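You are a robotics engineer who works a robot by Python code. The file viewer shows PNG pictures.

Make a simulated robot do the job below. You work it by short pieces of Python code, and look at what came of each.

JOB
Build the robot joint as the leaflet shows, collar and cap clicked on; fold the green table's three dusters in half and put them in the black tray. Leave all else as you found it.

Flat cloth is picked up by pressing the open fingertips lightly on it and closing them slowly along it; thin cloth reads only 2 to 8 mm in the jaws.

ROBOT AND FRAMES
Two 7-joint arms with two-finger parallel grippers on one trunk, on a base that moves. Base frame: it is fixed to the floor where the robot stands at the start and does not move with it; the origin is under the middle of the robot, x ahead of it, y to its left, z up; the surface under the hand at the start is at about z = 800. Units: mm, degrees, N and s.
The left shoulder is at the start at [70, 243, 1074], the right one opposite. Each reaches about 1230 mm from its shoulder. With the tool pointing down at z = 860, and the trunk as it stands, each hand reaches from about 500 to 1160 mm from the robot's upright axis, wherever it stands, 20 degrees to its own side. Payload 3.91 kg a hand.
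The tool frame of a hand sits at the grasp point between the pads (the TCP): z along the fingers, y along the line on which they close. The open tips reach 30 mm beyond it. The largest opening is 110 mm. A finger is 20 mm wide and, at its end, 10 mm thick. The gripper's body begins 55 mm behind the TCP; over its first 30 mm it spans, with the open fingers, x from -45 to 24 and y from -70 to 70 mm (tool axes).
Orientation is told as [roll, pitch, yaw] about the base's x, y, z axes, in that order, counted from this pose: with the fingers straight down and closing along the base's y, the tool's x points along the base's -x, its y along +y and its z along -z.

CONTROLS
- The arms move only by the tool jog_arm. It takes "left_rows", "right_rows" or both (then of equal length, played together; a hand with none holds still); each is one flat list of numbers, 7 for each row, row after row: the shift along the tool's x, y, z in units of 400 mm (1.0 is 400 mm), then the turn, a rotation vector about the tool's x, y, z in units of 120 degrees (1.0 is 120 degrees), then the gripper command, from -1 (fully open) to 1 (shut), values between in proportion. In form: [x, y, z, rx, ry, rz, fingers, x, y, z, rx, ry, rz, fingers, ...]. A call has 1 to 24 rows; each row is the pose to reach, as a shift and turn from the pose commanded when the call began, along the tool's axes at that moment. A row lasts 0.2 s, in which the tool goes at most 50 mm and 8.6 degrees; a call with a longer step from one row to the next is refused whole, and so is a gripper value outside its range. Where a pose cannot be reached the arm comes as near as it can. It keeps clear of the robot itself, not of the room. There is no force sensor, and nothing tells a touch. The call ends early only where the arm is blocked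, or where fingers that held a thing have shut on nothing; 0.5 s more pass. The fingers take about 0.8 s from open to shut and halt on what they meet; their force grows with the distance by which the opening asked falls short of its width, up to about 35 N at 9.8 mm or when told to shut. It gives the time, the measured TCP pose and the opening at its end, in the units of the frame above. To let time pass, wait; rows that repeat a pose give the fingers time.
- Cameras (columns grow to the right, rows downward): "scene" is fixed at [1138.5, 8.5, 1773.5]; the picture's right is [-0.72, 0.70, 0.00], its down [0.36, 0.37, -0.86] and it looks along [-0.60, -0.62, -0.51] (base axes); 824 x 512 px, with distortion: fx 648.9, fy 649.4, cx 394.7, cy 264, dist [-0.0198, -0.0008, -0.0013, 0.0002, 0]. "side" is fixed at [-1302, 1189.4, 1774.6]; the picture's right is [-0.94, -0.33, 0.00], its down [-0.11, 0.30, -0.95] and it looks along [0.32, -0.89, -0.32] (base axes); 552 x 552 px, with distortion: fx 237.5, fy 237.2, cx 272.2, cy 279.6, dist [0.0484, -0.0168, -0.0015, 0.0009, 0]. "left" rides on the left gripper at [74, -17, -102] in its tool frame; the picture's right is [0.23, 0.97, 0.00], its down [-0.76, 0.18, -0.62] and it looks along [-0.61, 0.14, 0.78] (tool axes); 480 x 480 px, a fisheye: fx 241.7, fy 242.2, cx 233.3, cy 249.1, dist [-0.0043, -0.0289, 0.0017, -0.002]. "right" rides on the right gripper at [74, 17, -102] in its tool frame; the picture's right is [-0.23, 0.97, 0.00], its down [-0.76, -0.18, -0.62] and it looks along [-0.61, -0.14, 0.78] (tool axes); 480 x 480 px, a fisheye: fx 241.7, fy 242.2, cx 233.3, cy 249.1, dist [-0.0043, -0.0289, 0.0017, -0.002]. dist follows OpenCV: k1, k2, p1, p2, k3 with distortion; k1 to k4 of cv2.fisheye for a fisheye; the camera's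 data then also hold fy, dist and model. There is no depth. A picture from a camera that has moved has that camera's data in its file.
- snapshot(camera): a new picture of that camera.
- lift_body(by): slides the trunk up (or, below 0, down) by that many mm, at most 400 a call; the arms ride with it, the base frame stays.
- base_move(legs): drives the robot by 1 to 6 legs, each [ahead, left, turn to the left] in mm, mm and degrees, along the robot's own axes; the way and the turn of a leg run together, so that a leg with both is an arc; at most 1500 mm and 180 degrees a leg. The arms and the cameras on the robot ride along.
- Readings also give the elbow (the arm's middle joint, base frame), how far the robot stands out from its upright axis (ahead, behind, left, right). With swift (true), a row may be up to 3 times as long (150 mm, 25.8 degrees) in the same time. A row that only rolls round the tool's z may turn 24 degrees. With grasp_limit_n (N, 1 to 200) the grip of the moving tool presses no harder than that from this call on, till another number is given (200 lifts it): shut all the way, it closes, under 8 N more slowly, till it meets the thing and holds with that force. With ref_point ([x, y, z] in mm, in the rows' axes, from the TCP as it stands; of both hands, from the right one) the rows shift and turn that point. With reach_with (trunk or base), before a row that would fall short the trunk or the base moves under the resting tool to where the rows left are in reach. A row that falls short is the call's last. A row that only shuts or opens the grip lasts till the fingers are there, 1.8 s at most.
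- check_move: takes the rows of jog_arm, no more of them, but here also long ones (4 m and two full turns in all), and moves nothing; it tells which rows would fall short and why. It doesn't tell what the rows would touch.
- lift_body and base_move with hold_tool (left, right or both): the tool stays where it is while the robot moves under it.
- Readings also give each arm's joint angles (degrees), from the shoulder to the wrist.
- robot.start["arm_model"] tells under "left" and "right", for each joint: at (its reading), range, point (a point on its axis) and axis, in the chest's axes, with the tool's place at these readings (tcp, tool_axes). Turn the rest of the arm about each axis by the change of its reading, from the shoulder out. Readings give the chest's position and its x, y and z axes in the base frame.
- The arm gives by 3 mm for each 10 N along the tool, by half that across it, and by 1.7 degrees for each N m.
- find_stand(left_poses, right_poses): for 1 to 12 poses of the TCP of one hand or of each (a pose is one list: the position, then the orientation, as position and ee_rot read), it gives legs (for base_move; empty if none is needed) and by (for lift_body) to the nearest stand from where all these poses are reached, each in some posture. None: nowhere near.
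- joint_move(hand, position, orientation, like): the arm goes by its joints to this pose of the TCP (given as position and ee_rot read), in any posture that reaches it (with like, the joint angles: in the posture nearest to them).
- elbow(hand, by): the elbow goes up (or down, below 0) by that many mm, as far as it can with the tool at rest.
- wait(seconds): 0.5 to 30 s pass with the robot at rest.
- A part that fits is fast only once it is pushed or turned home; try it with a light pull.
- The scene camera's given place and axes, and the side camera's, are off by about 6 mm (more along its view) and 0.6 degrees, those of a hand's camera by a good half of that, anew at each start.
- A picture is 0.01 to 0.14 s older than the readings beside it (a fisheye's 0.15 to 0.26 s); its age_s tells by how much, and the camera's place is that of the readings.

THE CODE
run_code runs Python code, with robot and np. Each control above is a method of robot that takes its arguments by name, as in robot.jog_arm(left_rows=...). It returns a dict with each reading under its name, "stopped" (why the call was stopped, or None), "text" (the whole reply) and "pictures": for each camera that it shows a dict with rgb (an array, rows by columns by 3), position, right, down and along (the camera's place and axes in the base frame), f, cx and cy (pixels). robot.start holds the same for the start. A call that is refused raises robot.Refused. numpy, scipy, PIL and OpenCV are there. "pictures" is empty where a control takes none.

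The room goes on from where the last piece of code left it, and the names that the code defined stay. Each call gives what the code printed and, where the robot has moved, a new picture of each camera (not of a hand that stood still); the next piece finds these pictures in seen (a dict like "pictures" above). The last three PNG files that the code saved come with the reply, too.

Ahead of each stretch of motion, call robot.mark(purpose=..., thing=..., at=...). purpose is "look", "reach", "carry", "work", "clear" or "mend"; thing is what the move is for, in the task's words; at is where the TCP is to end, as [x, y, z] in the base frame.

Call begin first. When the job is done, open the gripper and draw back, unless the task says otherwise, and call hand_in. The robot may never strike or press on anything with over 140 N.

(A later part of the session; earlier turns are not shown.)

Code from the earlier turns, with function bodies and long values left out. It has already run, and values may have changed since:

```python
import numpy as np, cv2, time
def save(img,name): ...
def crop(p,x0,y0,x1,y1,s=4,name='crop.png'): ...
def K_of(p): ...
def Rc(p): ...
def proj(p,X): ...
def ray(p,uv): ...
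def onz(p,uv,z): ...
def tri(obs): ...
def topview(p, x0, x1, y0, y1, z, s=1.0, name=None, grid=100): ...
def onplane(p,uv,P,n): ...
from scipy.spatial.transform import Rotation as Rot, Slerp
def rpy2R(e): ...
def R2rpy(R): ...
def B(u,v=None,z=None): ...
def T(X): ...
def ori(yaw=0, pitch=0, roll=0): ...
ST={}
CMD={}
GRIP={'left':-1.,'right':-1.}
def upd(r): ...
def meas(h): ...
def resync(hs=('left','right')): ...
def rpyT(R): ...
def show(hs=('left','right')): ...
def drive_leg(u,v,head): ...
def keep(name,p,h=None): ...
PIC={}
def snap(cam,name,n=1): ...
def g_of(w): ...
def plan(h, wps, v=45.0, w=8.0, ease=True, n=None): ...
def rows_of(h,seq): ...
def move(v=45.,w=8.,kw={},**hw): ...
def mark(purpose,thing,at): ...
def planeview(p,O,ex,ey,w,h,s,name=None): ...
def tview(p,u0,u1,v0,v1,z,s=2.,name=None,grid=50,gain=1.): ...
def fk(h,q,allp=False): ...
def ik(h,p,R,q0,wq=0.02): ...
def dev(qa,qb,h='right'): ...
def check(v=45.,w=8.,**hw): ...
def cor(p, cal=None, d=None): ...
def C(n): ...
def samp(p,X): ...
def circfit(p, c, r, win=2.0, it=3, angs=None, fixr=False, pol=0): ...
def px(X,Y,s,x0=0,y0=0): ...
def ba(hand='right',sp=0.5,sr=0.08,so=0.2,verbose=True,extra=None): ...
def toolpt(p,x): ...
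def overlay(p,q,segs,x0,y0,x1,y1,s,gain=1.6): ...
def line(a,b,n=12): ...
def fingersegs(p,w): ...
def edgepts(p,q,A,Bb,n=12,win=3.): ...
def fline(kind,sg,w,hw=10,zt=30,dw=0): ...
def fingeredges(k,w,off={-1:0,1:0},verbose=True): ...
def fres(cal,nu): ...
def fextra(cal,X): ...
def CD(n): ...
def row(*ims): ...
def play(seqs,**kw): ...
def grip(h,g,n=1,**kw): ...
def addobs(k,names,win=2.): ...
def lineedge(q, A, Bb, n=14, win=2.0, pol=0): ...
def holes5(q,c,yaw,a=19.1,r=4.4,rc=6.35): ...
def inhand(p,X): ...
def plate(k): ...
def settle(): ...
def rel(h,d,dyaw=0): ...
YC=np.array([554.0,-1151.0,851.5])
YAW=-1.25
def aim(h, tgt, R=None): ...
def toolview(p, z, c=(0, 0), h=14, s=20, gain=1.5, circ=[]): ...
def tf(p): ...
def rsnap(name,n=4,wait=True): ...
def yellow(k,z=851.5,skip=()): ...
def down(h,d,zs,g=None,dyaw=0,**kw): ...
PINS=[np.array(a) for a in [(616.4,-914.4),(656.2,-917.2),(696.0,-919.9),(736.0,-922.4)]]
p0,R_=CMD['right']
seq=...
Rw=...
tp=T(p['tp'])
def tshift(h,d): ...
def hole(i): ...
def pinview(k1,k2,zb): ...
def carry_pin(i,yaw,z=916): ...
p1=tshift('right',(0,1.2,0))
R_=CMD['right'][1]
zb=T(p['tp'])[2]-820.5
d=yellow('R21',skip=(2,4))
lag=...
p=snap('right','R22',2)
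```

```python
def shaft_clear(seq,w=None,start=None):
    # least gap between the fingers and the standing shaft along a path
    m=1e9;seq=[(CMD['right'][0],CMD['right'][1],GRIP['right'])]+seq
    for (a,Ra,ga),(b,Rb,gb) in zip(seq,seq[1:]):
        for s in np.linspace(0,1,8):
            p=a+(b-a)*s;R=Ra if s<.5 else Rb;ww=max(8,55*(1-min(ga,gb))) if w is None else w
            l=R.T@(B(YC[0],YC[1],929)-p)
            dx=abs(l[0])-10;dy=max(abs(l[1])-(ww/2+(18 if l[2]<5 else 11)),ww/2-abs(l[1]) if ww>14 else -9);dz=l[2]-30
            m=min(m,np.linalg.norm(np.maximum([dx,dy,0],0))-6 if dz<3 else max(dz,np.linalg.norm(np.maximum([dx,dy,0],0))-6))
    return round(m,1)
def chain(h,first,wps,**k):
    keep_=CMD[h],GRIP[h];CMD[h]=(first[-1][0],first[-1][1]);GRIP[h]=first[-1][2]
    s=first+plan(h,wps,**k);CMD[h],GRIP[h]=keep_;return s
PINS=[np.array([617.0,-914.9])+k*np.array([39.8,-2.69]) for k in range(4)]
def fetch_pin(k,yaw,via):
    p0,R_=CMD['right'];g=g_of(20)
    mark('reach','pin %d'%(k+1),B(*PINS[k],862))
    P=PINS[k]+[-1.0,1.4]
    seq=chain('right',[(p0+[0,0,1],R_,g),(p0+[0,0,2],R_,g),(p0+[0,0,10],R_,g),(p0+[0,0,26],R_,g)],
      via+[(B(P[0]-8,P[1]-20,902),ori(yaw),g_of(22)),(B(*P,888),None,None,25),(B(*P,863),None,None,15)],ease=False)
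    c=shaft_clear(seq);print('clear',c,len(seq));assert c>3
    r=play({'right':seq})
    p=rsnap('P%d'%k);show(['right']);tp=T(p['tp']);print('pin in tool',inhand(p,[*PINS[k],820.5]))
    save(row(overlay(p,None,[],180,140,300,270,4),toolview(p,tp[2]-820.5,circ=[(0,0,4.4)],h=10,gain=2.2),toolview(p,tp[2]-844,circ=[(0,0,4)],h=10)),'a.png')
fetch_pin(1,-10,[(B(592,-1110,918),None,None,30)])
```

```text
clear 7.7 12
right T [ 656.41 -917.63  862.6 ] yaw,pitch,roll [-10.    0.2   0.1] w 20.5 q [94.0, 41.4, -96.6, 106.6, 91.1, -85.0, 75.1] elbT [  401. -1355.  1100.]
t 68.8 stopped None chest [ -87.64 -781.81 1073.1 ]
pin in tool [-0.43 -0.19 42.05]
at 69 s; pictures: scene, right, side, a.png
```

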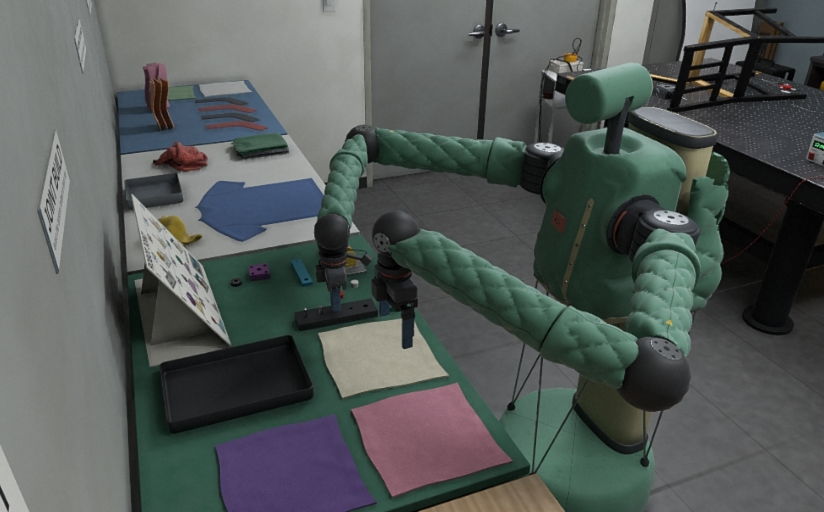

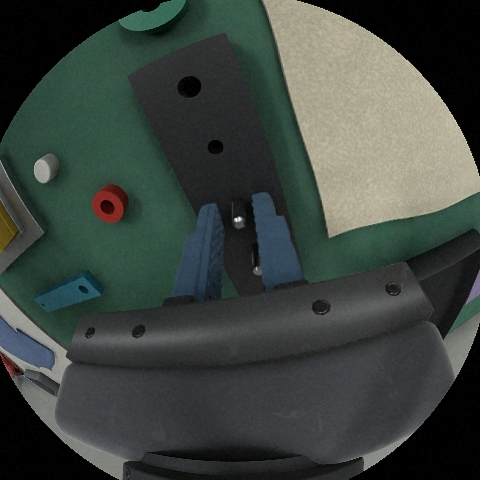

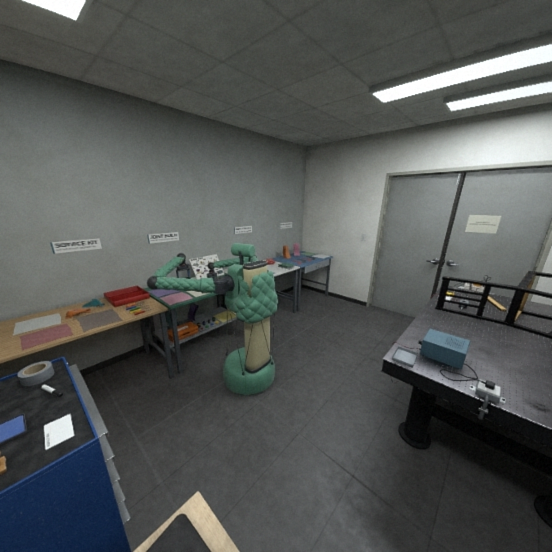

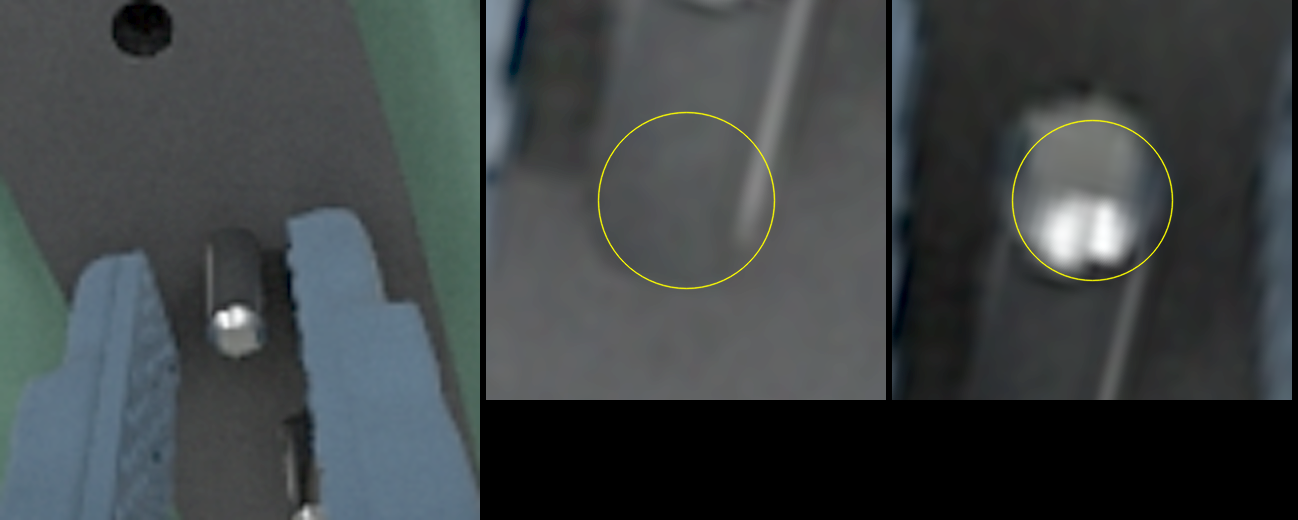

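```python
def carry_pin(k,i,yaw,via,skip):
    r=grip('right',1.);p=rsnap('G%d'%k,wait=False);zb=T(p['tp'])[2]-820.5
    p0,R_=CMD['right'];t0=T(p0);H=hole(i)+[0.2,0.9,0]
    mark('carry','pin %d'%(k+1),B(H[0],H[1],886))
    sg=1 if i>1 else -1
    seq=chain('right',[(p0+[0,0,z_],R_,1.) for z_ in (4,12,26)],[(B(t0[0]-8,t0[1]-25,925),None,None)]+via+[(B(H[0]+3*sg,H[1]+1,925),ori(yaw),None,22),(B(H[0],H[1],916),None,None,10)],ease=False)
    c=shaft_clear(seq,8);print('clear',c,len(seq));assert c>3
    r=play({'right':seq})
    p=rsnap('H%d'%k);show(['right']);d=yellow('H%d'%k,skip=skip);pinview('G%d'%k,'H%d'%k,zb)
    print('hole',hole(i)[:2]+d,'axis',T(toolpt(p,[0,0,zb+16])),'hole in tool',inhand(p,np.r_[hole(i)[:2]+d,851.5]))
    save(overlay(p,None,[],160,130,310,280,6,1.3),'b.png')
carry_pin(1,3,-10,[(B(600,-1150,934),None,None)],(2,3,4))
```

```text
right T [ 656.09 -917.64  863.2 ] yaw,pitch,roll [-10.    0.1   0.1] w 6.8 q [94.1, 41.4, -96.6, 106.6, 91.2, -85.0, 75.1] elbT [  401. -1355.  1100.]
t 69.5 stopped None chest [ -87.64 -781.81 1073.1 ]
clear 5.8 12
right T [  572.25 -1170.78   914.9 ] yaw,pitch,roll [-10.    0.1   0.2] w 6.8 q [98.1, 68.9, -95.4, 116.8, 93.2, -90.2, 57.9] elbT [  200. -1515.  1104.]
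t 73.4 stopped None chest [ -89.09 -783.57 1074.2 ]
0 [0.07 0.28] 4.39 0.07 | 1 [0.06 0.39] 4.42 0.05 | 
hole [  572.72 -1170.15] axis [  572.23 -1170.41   856.24] hole in tool [-0.42  0.33 63.31]
at 73 s; pictures: scene, right, side, a.png, b.png
```

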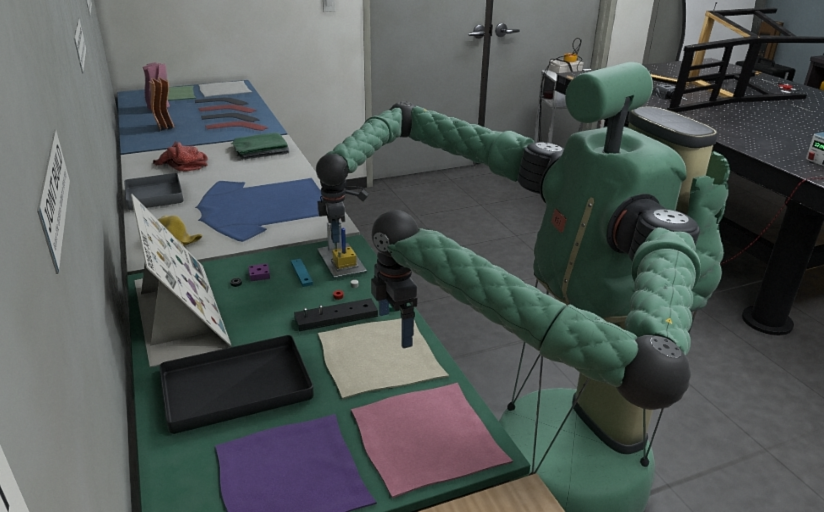

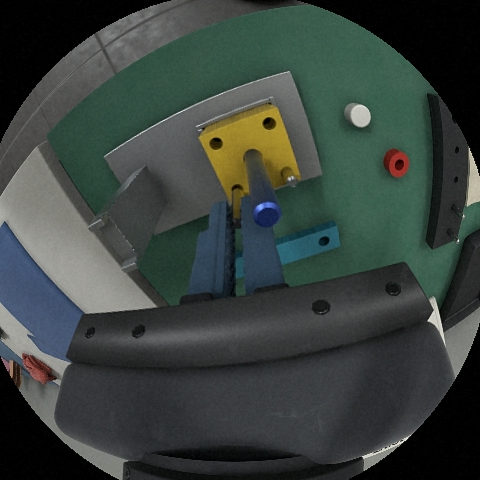

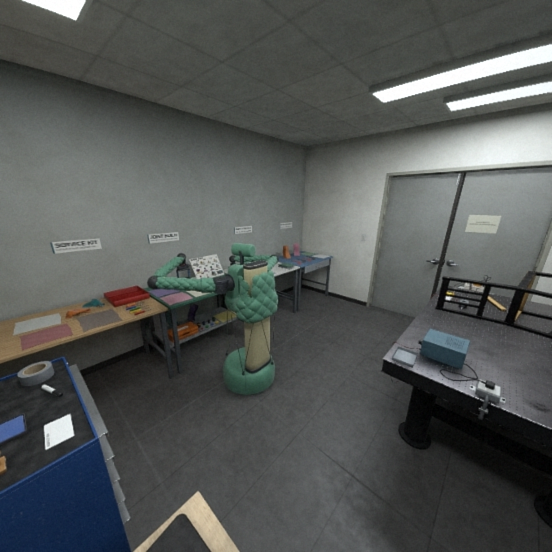

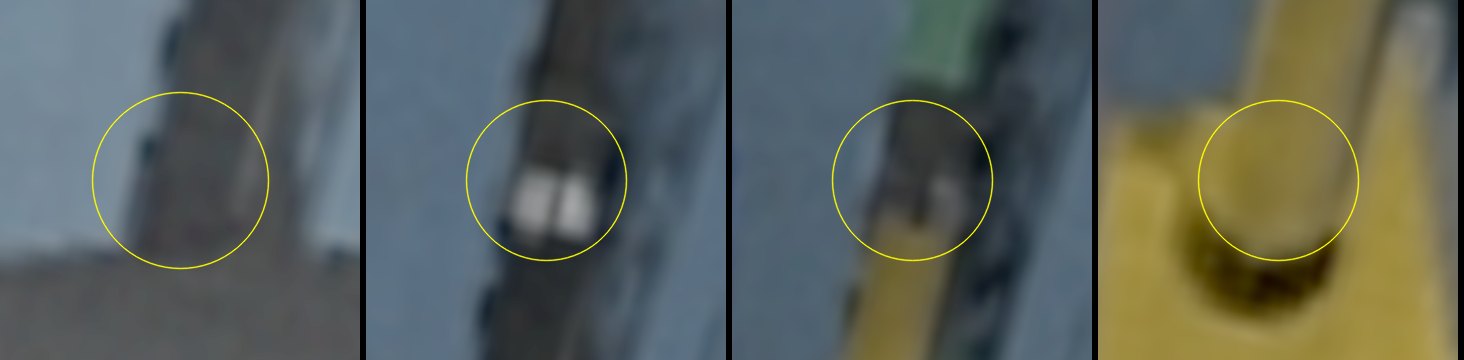

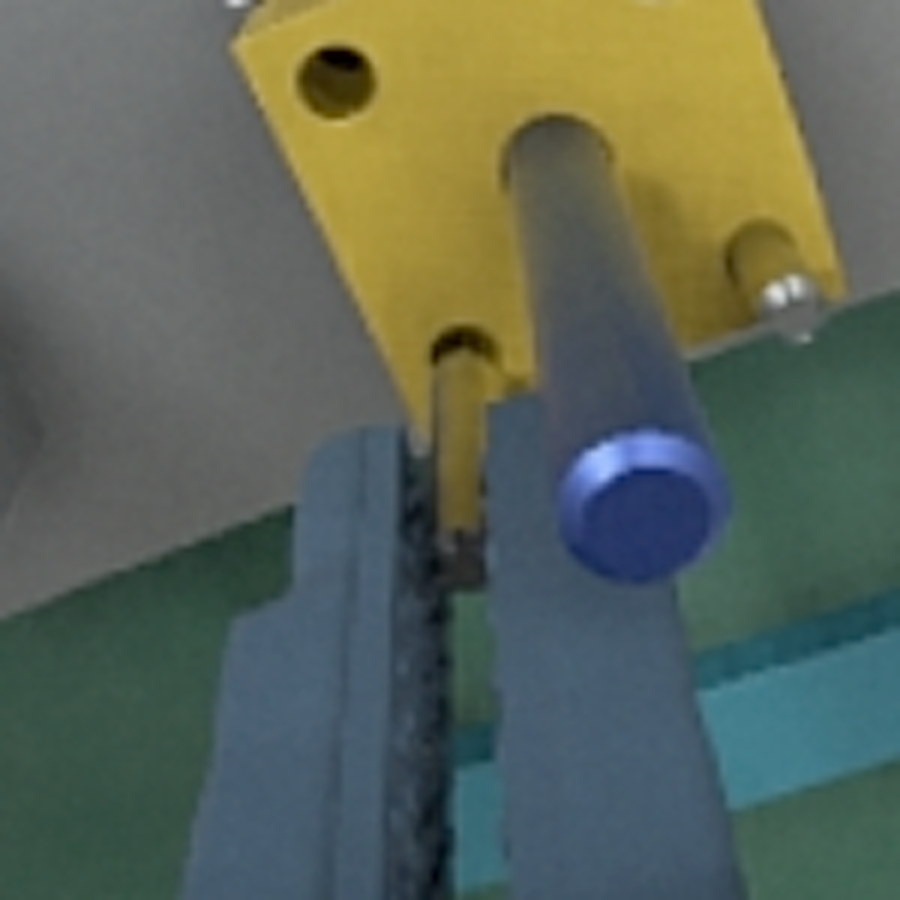

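```python
def insert_pin(k,i,d):
    H=hole(i);mark('work','pin %d'%(k+1),B(H[0],H[1],886))
    z0=T(meas('right')[0])[2];zend=T(PIC['G%d'%k]['tp'])[2]+23.0
    lag=down('right',d,(0,2,4,6,9,12))
    if lag[2]>1.5: return False
    L=z0-12-zend+1.5
    lag=down('right',(0,0),(4,9,13,L-2,L));z=T(meas('right')[0])[2];print('z',z,'expected',zend)
    return abs(z-zend)<1.5
if insert_pin(1,3,(0.1,0.3)):
    fetch_pin(2,18,[(B(602,-1160,916),None,None,25)])
```

```text
right T [  572.82 -1170.88   902.5 ] yaw,pitch,roll [-10.    0.1   0.2] w 6.8 q [97.1, 68.9, -95.6, 116.8, 92.4, -89.3, 57.9] elbT [  200. -1515.  1100.]
t 74.9 stopped None chest [ -88.96 -783.63 1074.2 ]
  lag [ 0.48 -0.39 -0.4 ]
right T [  572.4  -1170.08   886.1 ] yaw,pitch,roll [-10.    0.2   0.2] w 6.8 q [95.8, 68.9, -95.9, 116.9, 91.2, -88.1, 58.0] elbT [  201. -1516.  1094.]
t 76.3 stopped None chest [ -89.35 -783.46 1074.3 ]
  lag [-0.43  0.8   1.93]
z 886.1 expected 886.0708108355333
clear 5.8 14
right T [ 695.95 -920.72  863.  ] yaw,pitch,roll [17.8  0.1  0.1] w 22.7 q [93.7, 39.5, -96.2, 100.9, 91.6, -85.2, 43.4] elbT [  412. -1340.  1098.]
t 81.5 stopped None chest [ -87.45 -781.74 1073.  ]
pin in tool [-0.56  0.56 42.36]
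at 81 s; pictures: scene, right, side, a.png
```

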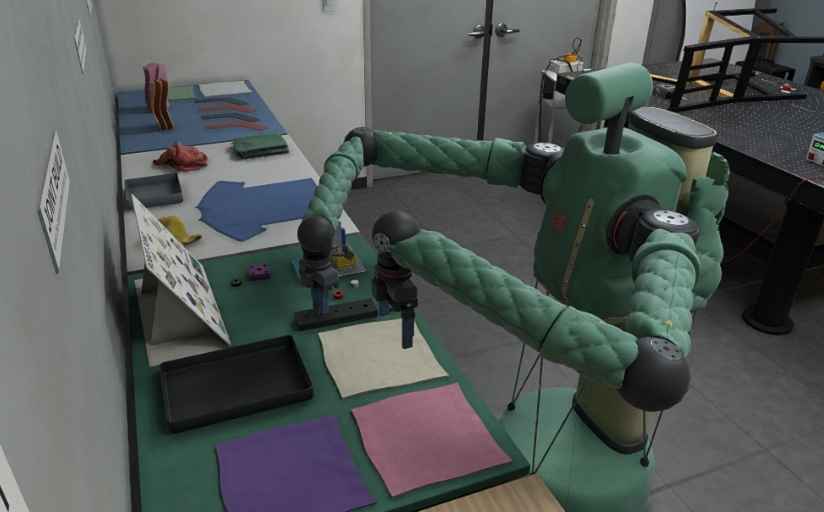

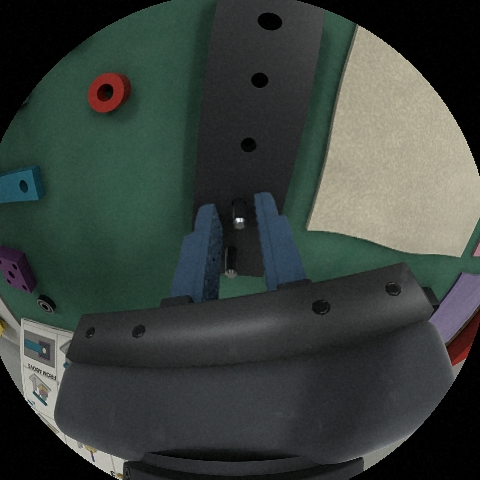

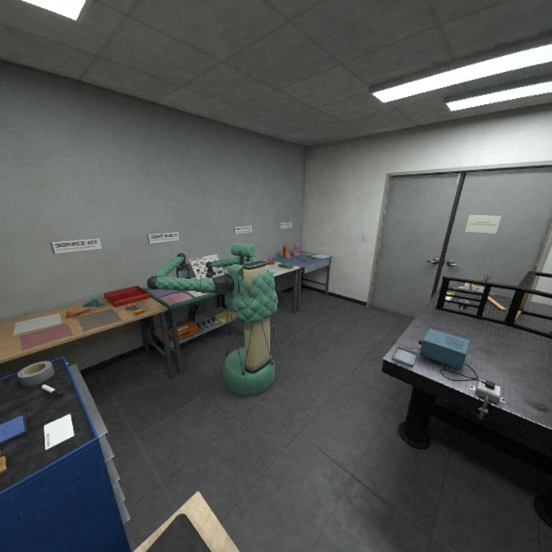

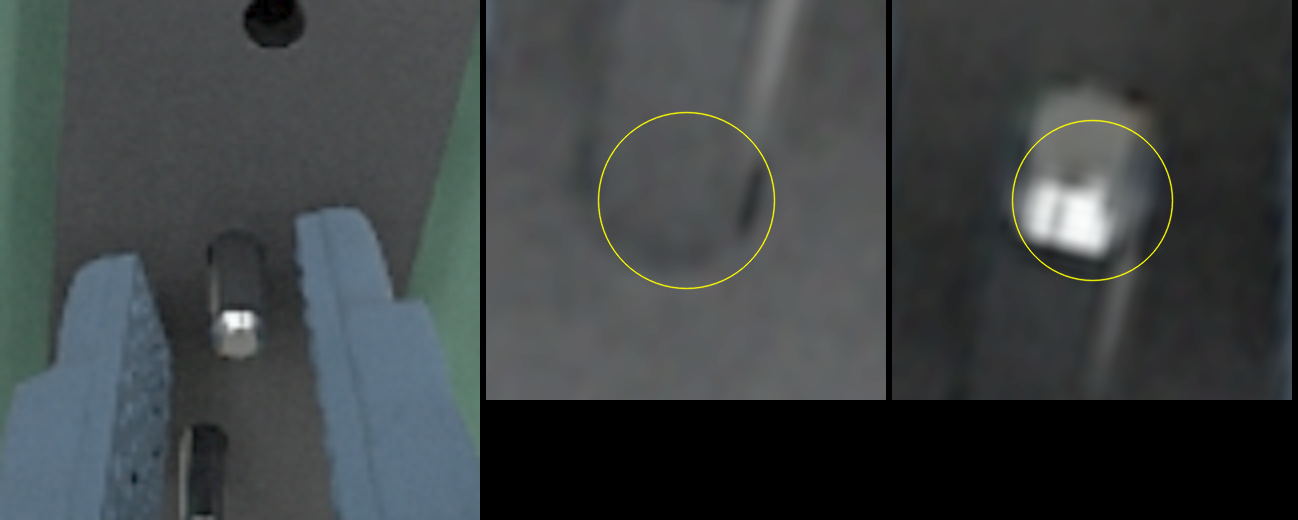

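```python
carry_pin(2,0,18,[(B(528,-1105,932),None,None),(B(515,-1150,930),None,None,30)],(0,2,3,4))
```

```text
right T [ 695.69 -920.61  862.7 ] yaw,pitch,roll [17.8  0.1  0.1] w 6.8 q [93.7, 39.5, -96.2, 100.9, 91.6, -85.2, 43.4] elbT [  412. -1339.  1098.]
t 82.0 stopped None chest [ -87.49 -781.64 1073.  ]
clear 7.8 13
right T [  534.57 -1169.42   914.6 ] yaw,pitch,roll [17.8  0.1  0.2] w 6.8 q [97.4, 71.8, -94.3, 121.7, 93.1, -90.7, 32.1] elbT [  175. -1527.  1099.]
t 86.2 stopped None chest [ -89.28 -783.64 1074.3 ]
1 [ 0.72 -0.11] 4.39 0.08 | 
hole [  535.24 -1169.76] axis [  534.88 -1169.57   856.34] hole in tool [-0.28 -0.3  62.95]
at 86 s; pictures: scene, right, side, a.png, b.png
```

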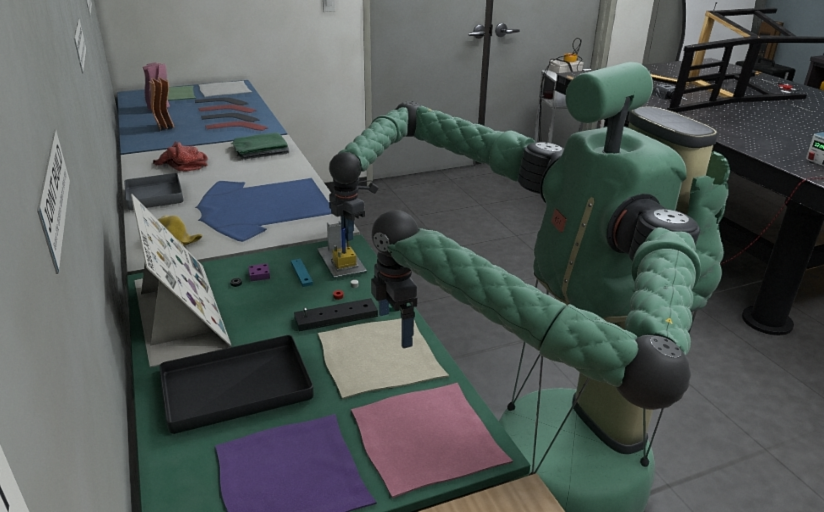

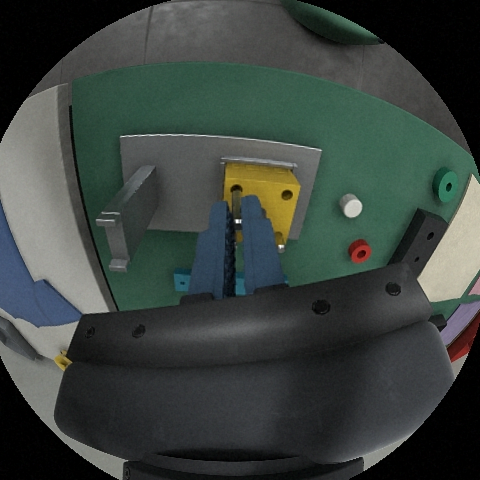

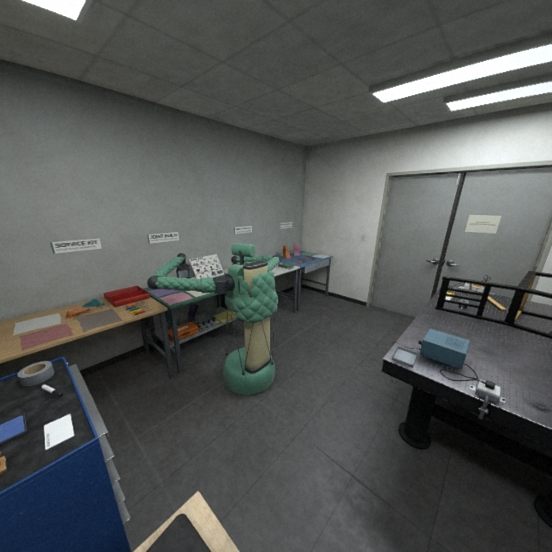

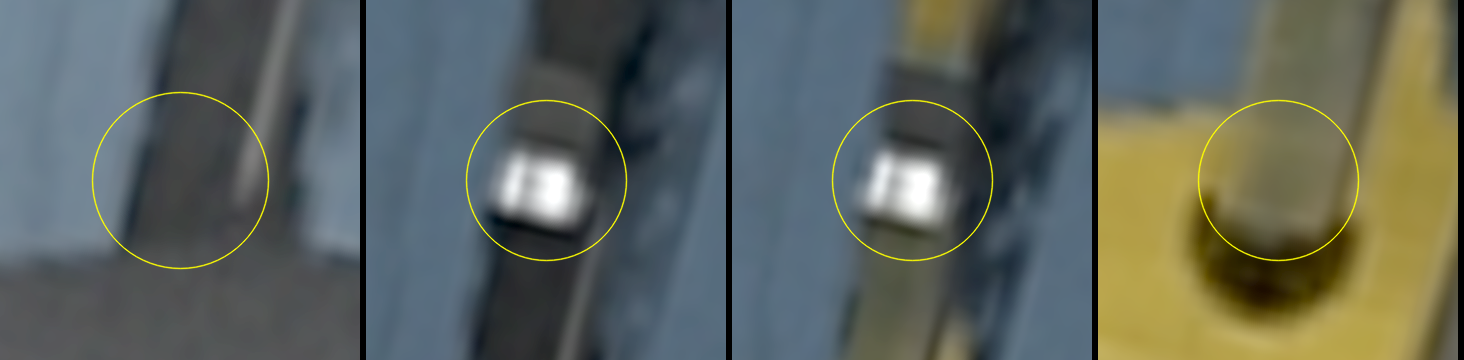

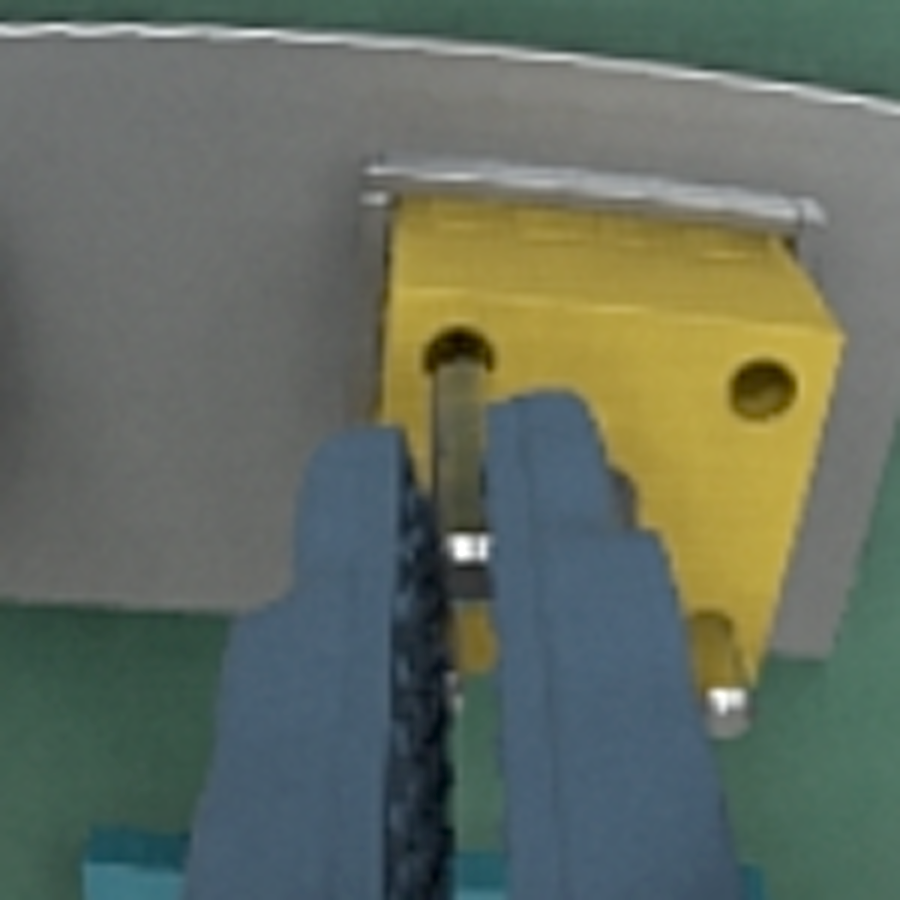

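```python
if insert_pin(2,0,(-0.45,-0.45)):
    fetch_pin(3,-18,[(B(512,-1155,918),None,None,25),(B(522,-1100,920),None,None)])
```

```text
right T [  534.18 -1170.33   902.4 ] yaw,pitch,roll [17.8 -0.   0.2] w 6.8 q [96.5, 71.9, -94.6, 121.7, 92.3, -89.9, 32.0] elbT [  174. -1527.  1095.]
t 87.7 stopped None chest [ -89.37 -783.68 1074.3 ]
  lag [ 0.06 -0.46 -0.2 ]
right T [  534.13 -1169.92   885.6 ] yaw,pitch,roll [17.8  0.1  0.3] w 6.8 q [95.3, 71.9, -95.6, 121.8, 90.9, -88.2, 32.1] elbT [  175. -1527.  1093.]
t 89.0 stopped None chest [ -89.67 -783.48 1076.5 ]
  lag [-0.05  0.41  1.69]
z 885.6 expected 885.6065302922482
clear 8.4 15
right T [ 735.58 -923.47  862.6 ] yaw,pitch,roll [-18.  -0.   0.] w 22.7 q [93.8, 37.3, -96.6, 94.8, 92.2, -85.1, 75.3] elbT [  424. -1323.  1099.]
t 93.8 stopped None chest [ -87.17 -781.62 1072.8 ]
pin in tool [-1.03  0.47 42.1 ]
at 94 s; pictures: scene, right, side, a.png
```

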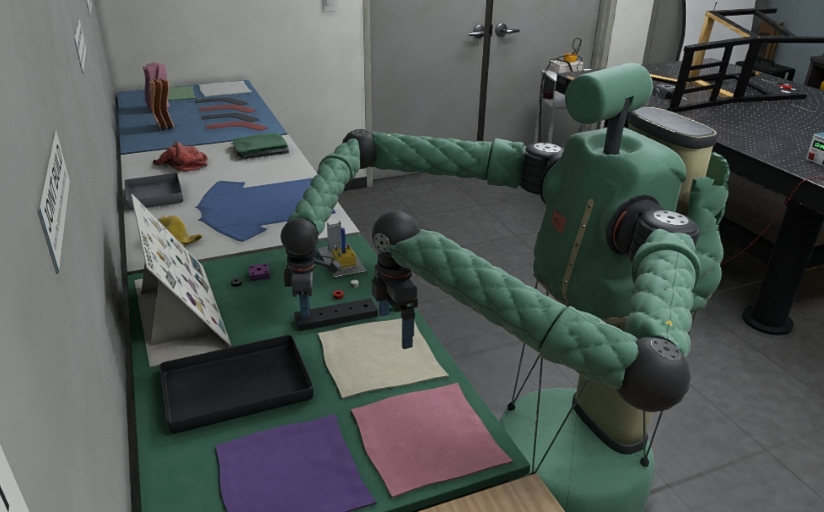

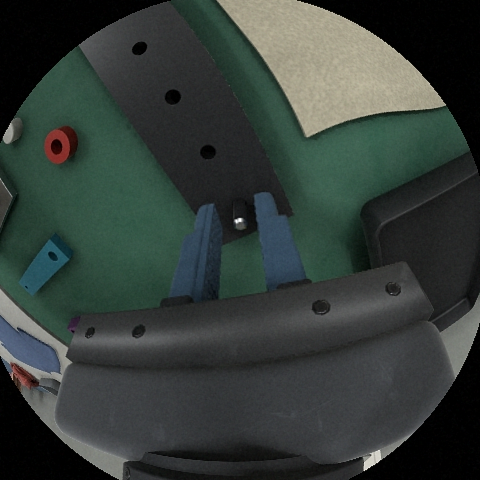

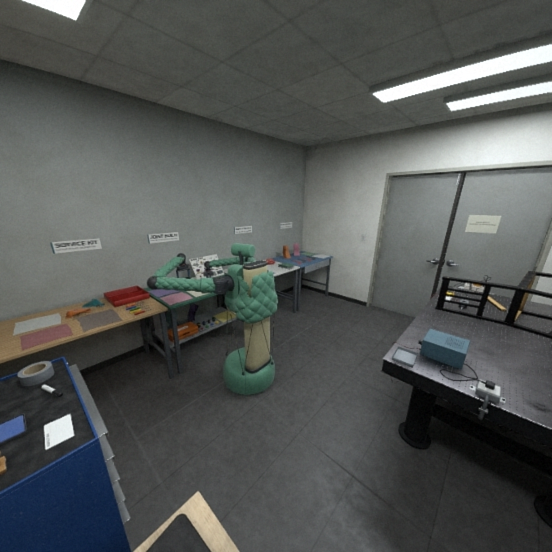

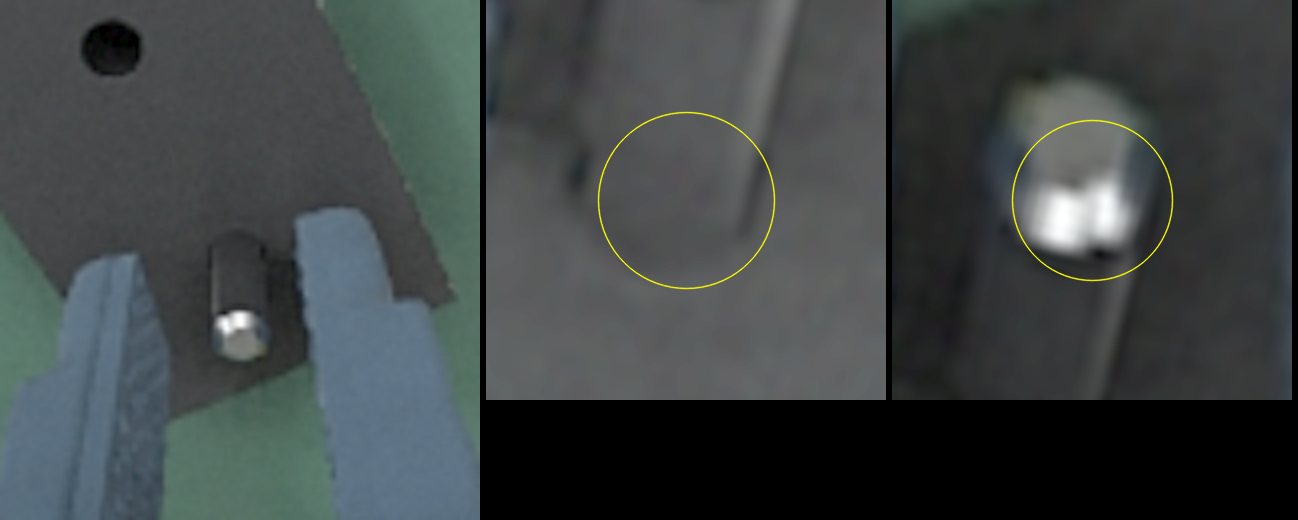

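```python
_yellow=yellow
def yellow(k,z=851.5,skip=()):
    c0=hole(1);c,rr,e=circfit(C(k),c0,4.38,pol=1,angs=np.arange(95,235,6),fixr=True,win=1.2);print('half fit',c-c0,e);return (c-c0)[:2]
p1=tshift('right',(-0.5,0.8,0));r=play({'right':[(p1,CMD['right'][1],g_of(18))]})
carry_pin(3,1,-18,[(B(528,-1100,930),None,None)],())
yellow=_yellow;plate('H3')
```

```text
right T [ 736.23 -923.21  863.  ] yaw,pitch,roll [-18.   -0.    0.4] w 6.8 q [93.7, 37.4, -96.4, 94.7, 92.2, -84.9, 75.2] elbT [  423. -1323.  1099.]
t 95.0 stopped None chest [ -87.36 -781.7  1072.8 ]
clear 7.8 12
right T [  535.64 -1131.54   914.3 ] yaw,pitch,roll [-18.   -0.1   0.5] w 6.8 q [98.5, 68.6, -95.4, 122.6, 93.7, -89.8, 72.1] elbT [  202. -1515.  1104.]
t 99.0 stopped None chest [ -89.13 -783.48 1072.6 ]
half fit [0.53 0.02 0.  ] 0.04115976490558637
hole [  535.88 -1131.5 ] axis [  535.46 -1130.7    855.79] hole in tool [-0.65 -0.68 62.83]
H3 (array([  504.03, -1184.98,   808.  ]), np.float64(-91.44729708699386), 0.09556226504152765) (array([  552.5 , -1095.92,   808.  ]), np.float64(-1.4697145031959797), 0.05322229820533881)
at 99 s; pictures: scene, right, side, a.png, b.png
```

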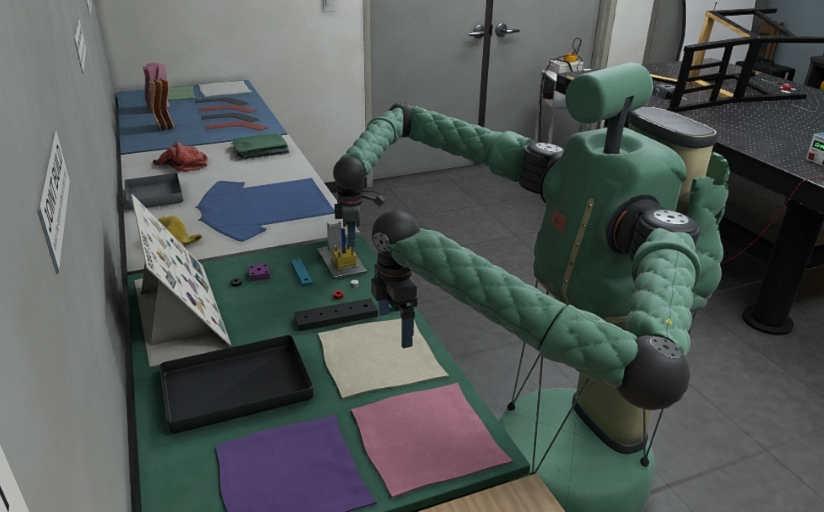

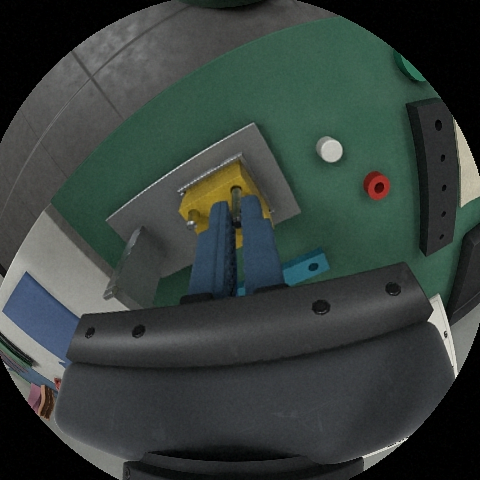

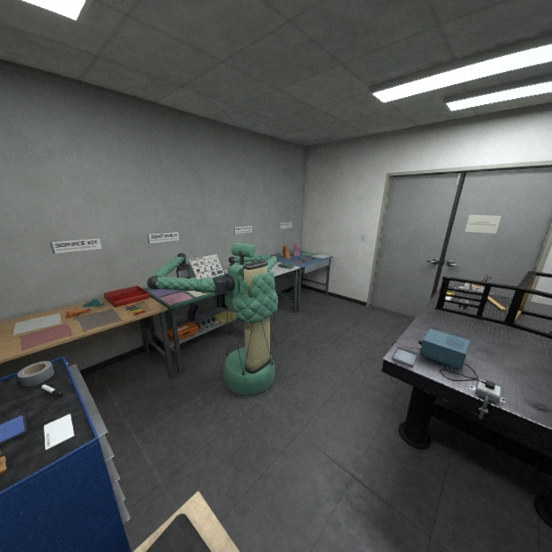

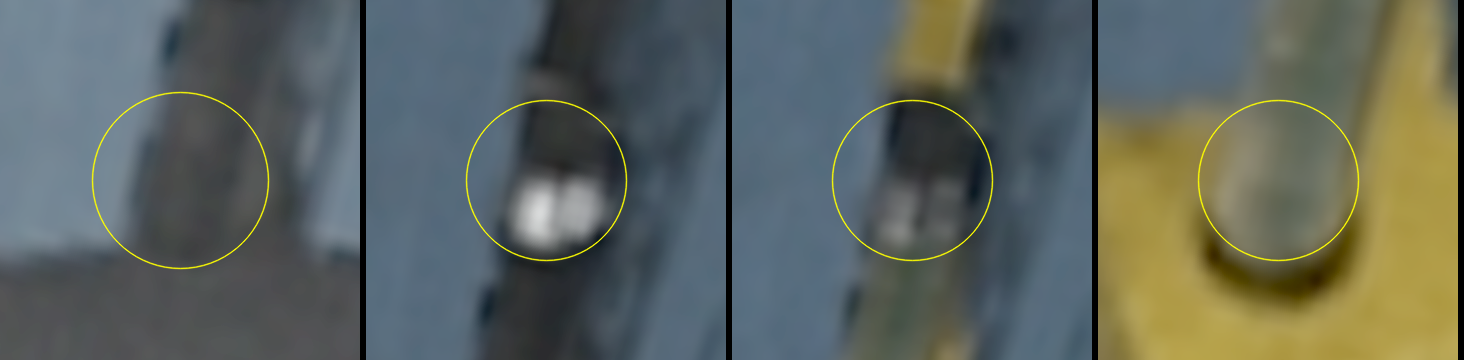

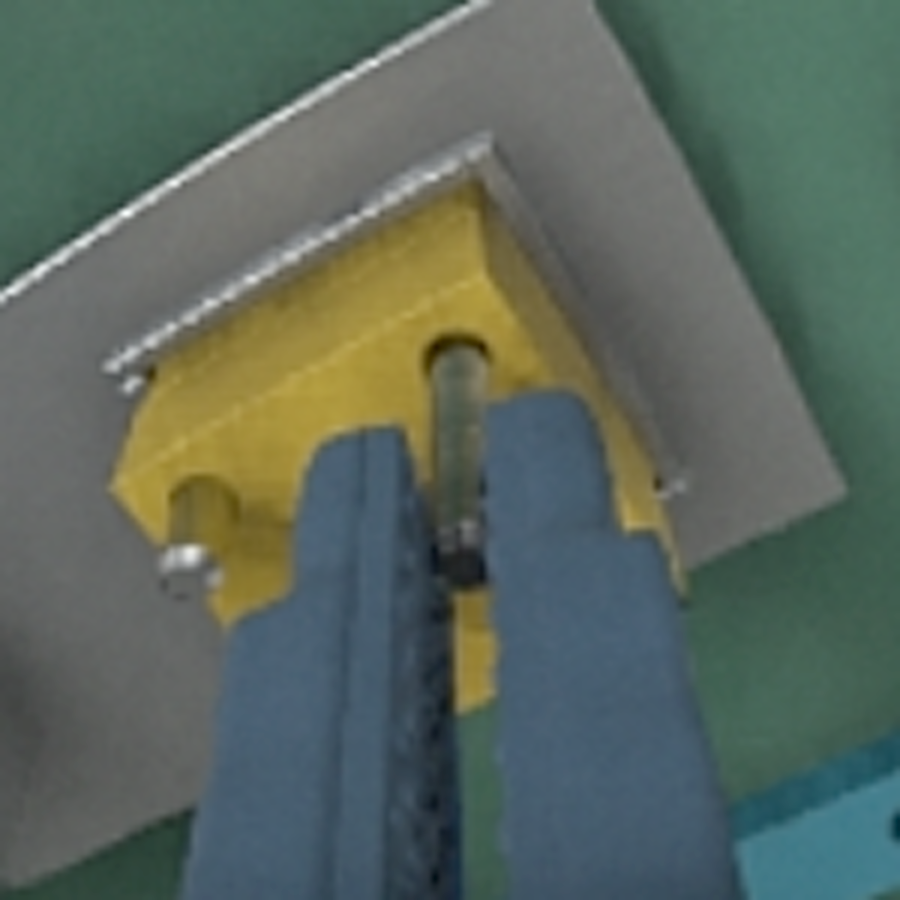

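```python
if insert_pin(3,1,(0.4,-0.9)):
    p0,R_=CMD['right'];g=g_of(20)
    mark('clear','pin 4',B(625,-1160,975))
    seq=chain('right',[(p0+[0,0,1],R_,g),(p0+[0,0,2],R_,g),(p0+[0,0,10],R_,g),(p0+[0,0,30],R_,g)],[(B(533,-1130,968),None,None),(B(560,-1140,975),ori(-14),g_of(40)),(B(625,-1165,975),ori(-7.5),g_of(78))],ease=False)
    c=shaft_clear(seq);print(c);assert c>3
    r=play({'right':seq});p=rsnap('R23',6);show(['right'])
    q=C('R23')
    save(row(tview(q,520,590,-1186,-1116,867.5,10,grid=10,gain=1.3),tview(q,520,590,-1186,-1116,928.5,10,grid=10,gain=1.3)),'a.png');plate('R23')
    print(circfit(q,[554,-1151,927],5.8))
```

```text
right T [  536.25 -1132.8    902.8 ] yaw,pitch,roll [-18.   -0.1   0.6] w 6.8 q [97.5, 68.7, -95.6, 122.6, 92.9, -88.9, 71.8] elbT [  202. -1515.  1100.]
t 100.5 stopped None chest [ -89.2  -783.29 1072.6 ]
  lag [ 0.21 -0.36  0.5 ]
right T [  536.31 -1132.67   885.9 ] yaw,pitch,roll [-18.   -0.1   0.6] w 6.8 q [96.9, 68.7, -97.0, 122.6, 91.6, -87.4, 71.9] elbT [  202. -1515.  1098.]
t 101.7 stopped None chest [ -89.2  -783.29 1073.8 ]
  lag [0.06 0.13 0.86]
z 885.9 expected 886.0439667352333
3.4
right T [  624.68 -1166.49   973.  ] yaw,pitch,roll [-8.  -0.   0.5] w 78.5 q [101.5, 64.0, -93.7, 109.1, 96.9, -93.9, 53.2] elbT [  237. -1494.  1126.]
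t 104.7 stopped None chest [ -88.59 -783.48 1073.  ]
R23 (array([  502.48, -1184.95,   808.  ]), np.float64(-91.39271672024071), 0.025617116341964064) (array([  552.5 , -1095.83,   808.  ]), np.float64(-1.3931824289455557), 0.06209738869693325)
(array([  554.48, -1151.09,   927.  ]), np.float64(6.104925324293983), 0.07036475597459724)
at 105 s; pictures: scene, right, side, a.png
```

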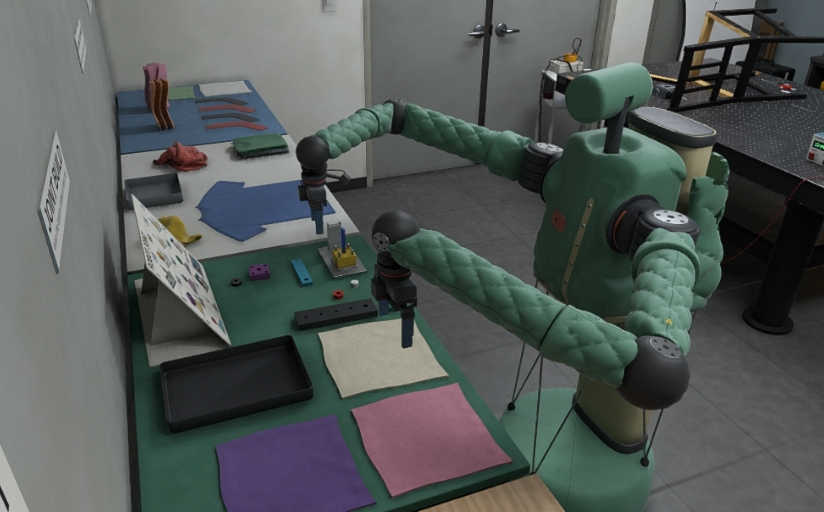

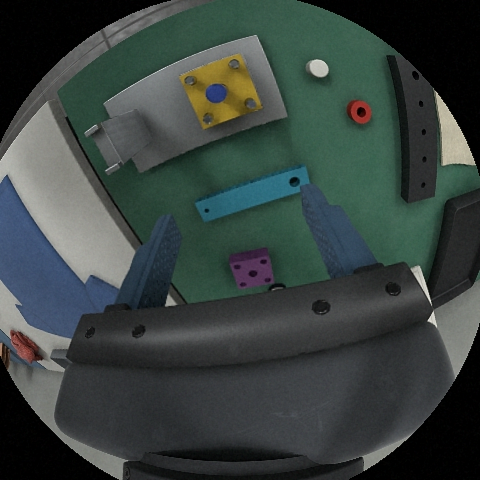

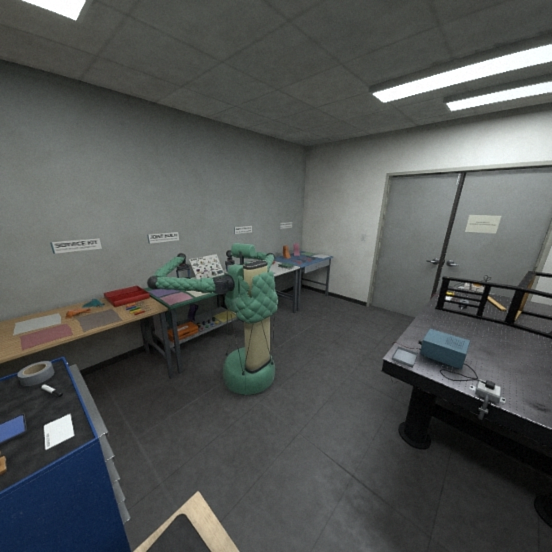

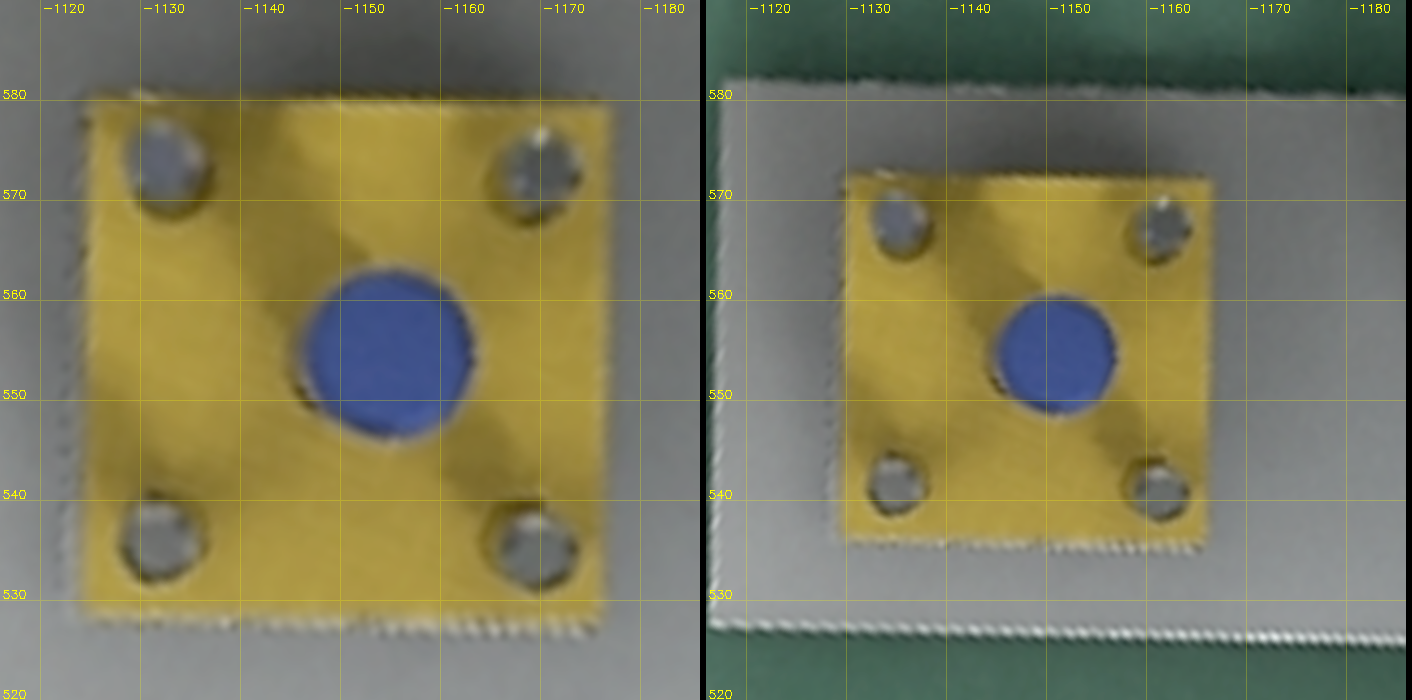

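```python
addobs('R23',['pc','p1','p2','p3','p4','lb','ls','col','cap'])
mark('reach','purple block',B(796,-1206,835))
Rw=[(B(780,-1201,890),ori(-7.5),g_of(76)),(B(796,-1204.8,862),None,None,28),(B(796,-1204.8,836),None,None,15)]
if check(right=Rw):
    r=move(right=Rw);p=rsnap('R24');show(['right'])
    m,y,sc,o=holes5(C('R24'),[796,-1206.2,820],-7.5);print(m,y,sc,inhand(p,m))
```

```text
R23 pc [0.32 0.74] 6.43 0.16 | R23 p1 [0.48 0.49] 4.47 0.2 | R23 p2 [0.32 0.4 ] 4.54 0.22 | R23 p3 [0.2  0.44] 4.61 0.16 | R23 p4 [0.01 0.56] 4.47 0.13 | R23 lb [0.35 0.45] 6.49 0.11 | R23 ls [0.55 0.11] 2.66 0.14 | R23 col [0.1  0.05] 6.27 0.1 | R23 cap [ 0.26 -0.03] 10.62 0.11 | 
right T [  794.87 -1206.61   834.5 ] yaw,pitch,roll [-7.5  0.1  0.5] w 75.2 q [91.4, 51.8, -96.6, 82.2, 91.6, -83.8, 37.9] elbT [  336. -1426.  1080.]
t 107.2 stopped None chest [ -87.49 -783.26 1074.1 ]
right T [  794.93 -1206.48   834.5 ] yaw,pitch,roll [-7.5  0.1  0.5] w 75.2 q [91.4, 51.8, -96.6, 82.1, 91.6, -83.8, 37.8] elbT [  336. -1426.  1080.]
t 107.7 stopped None chest [ -87.53 -783.16 1074.1 ]
[  796.32 -1205.06   820.  ] -7.5881107776623855 0.9997661271944787 [-1.3   1.41 14.56]
at 108 s; pictures: scene, right, side
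```

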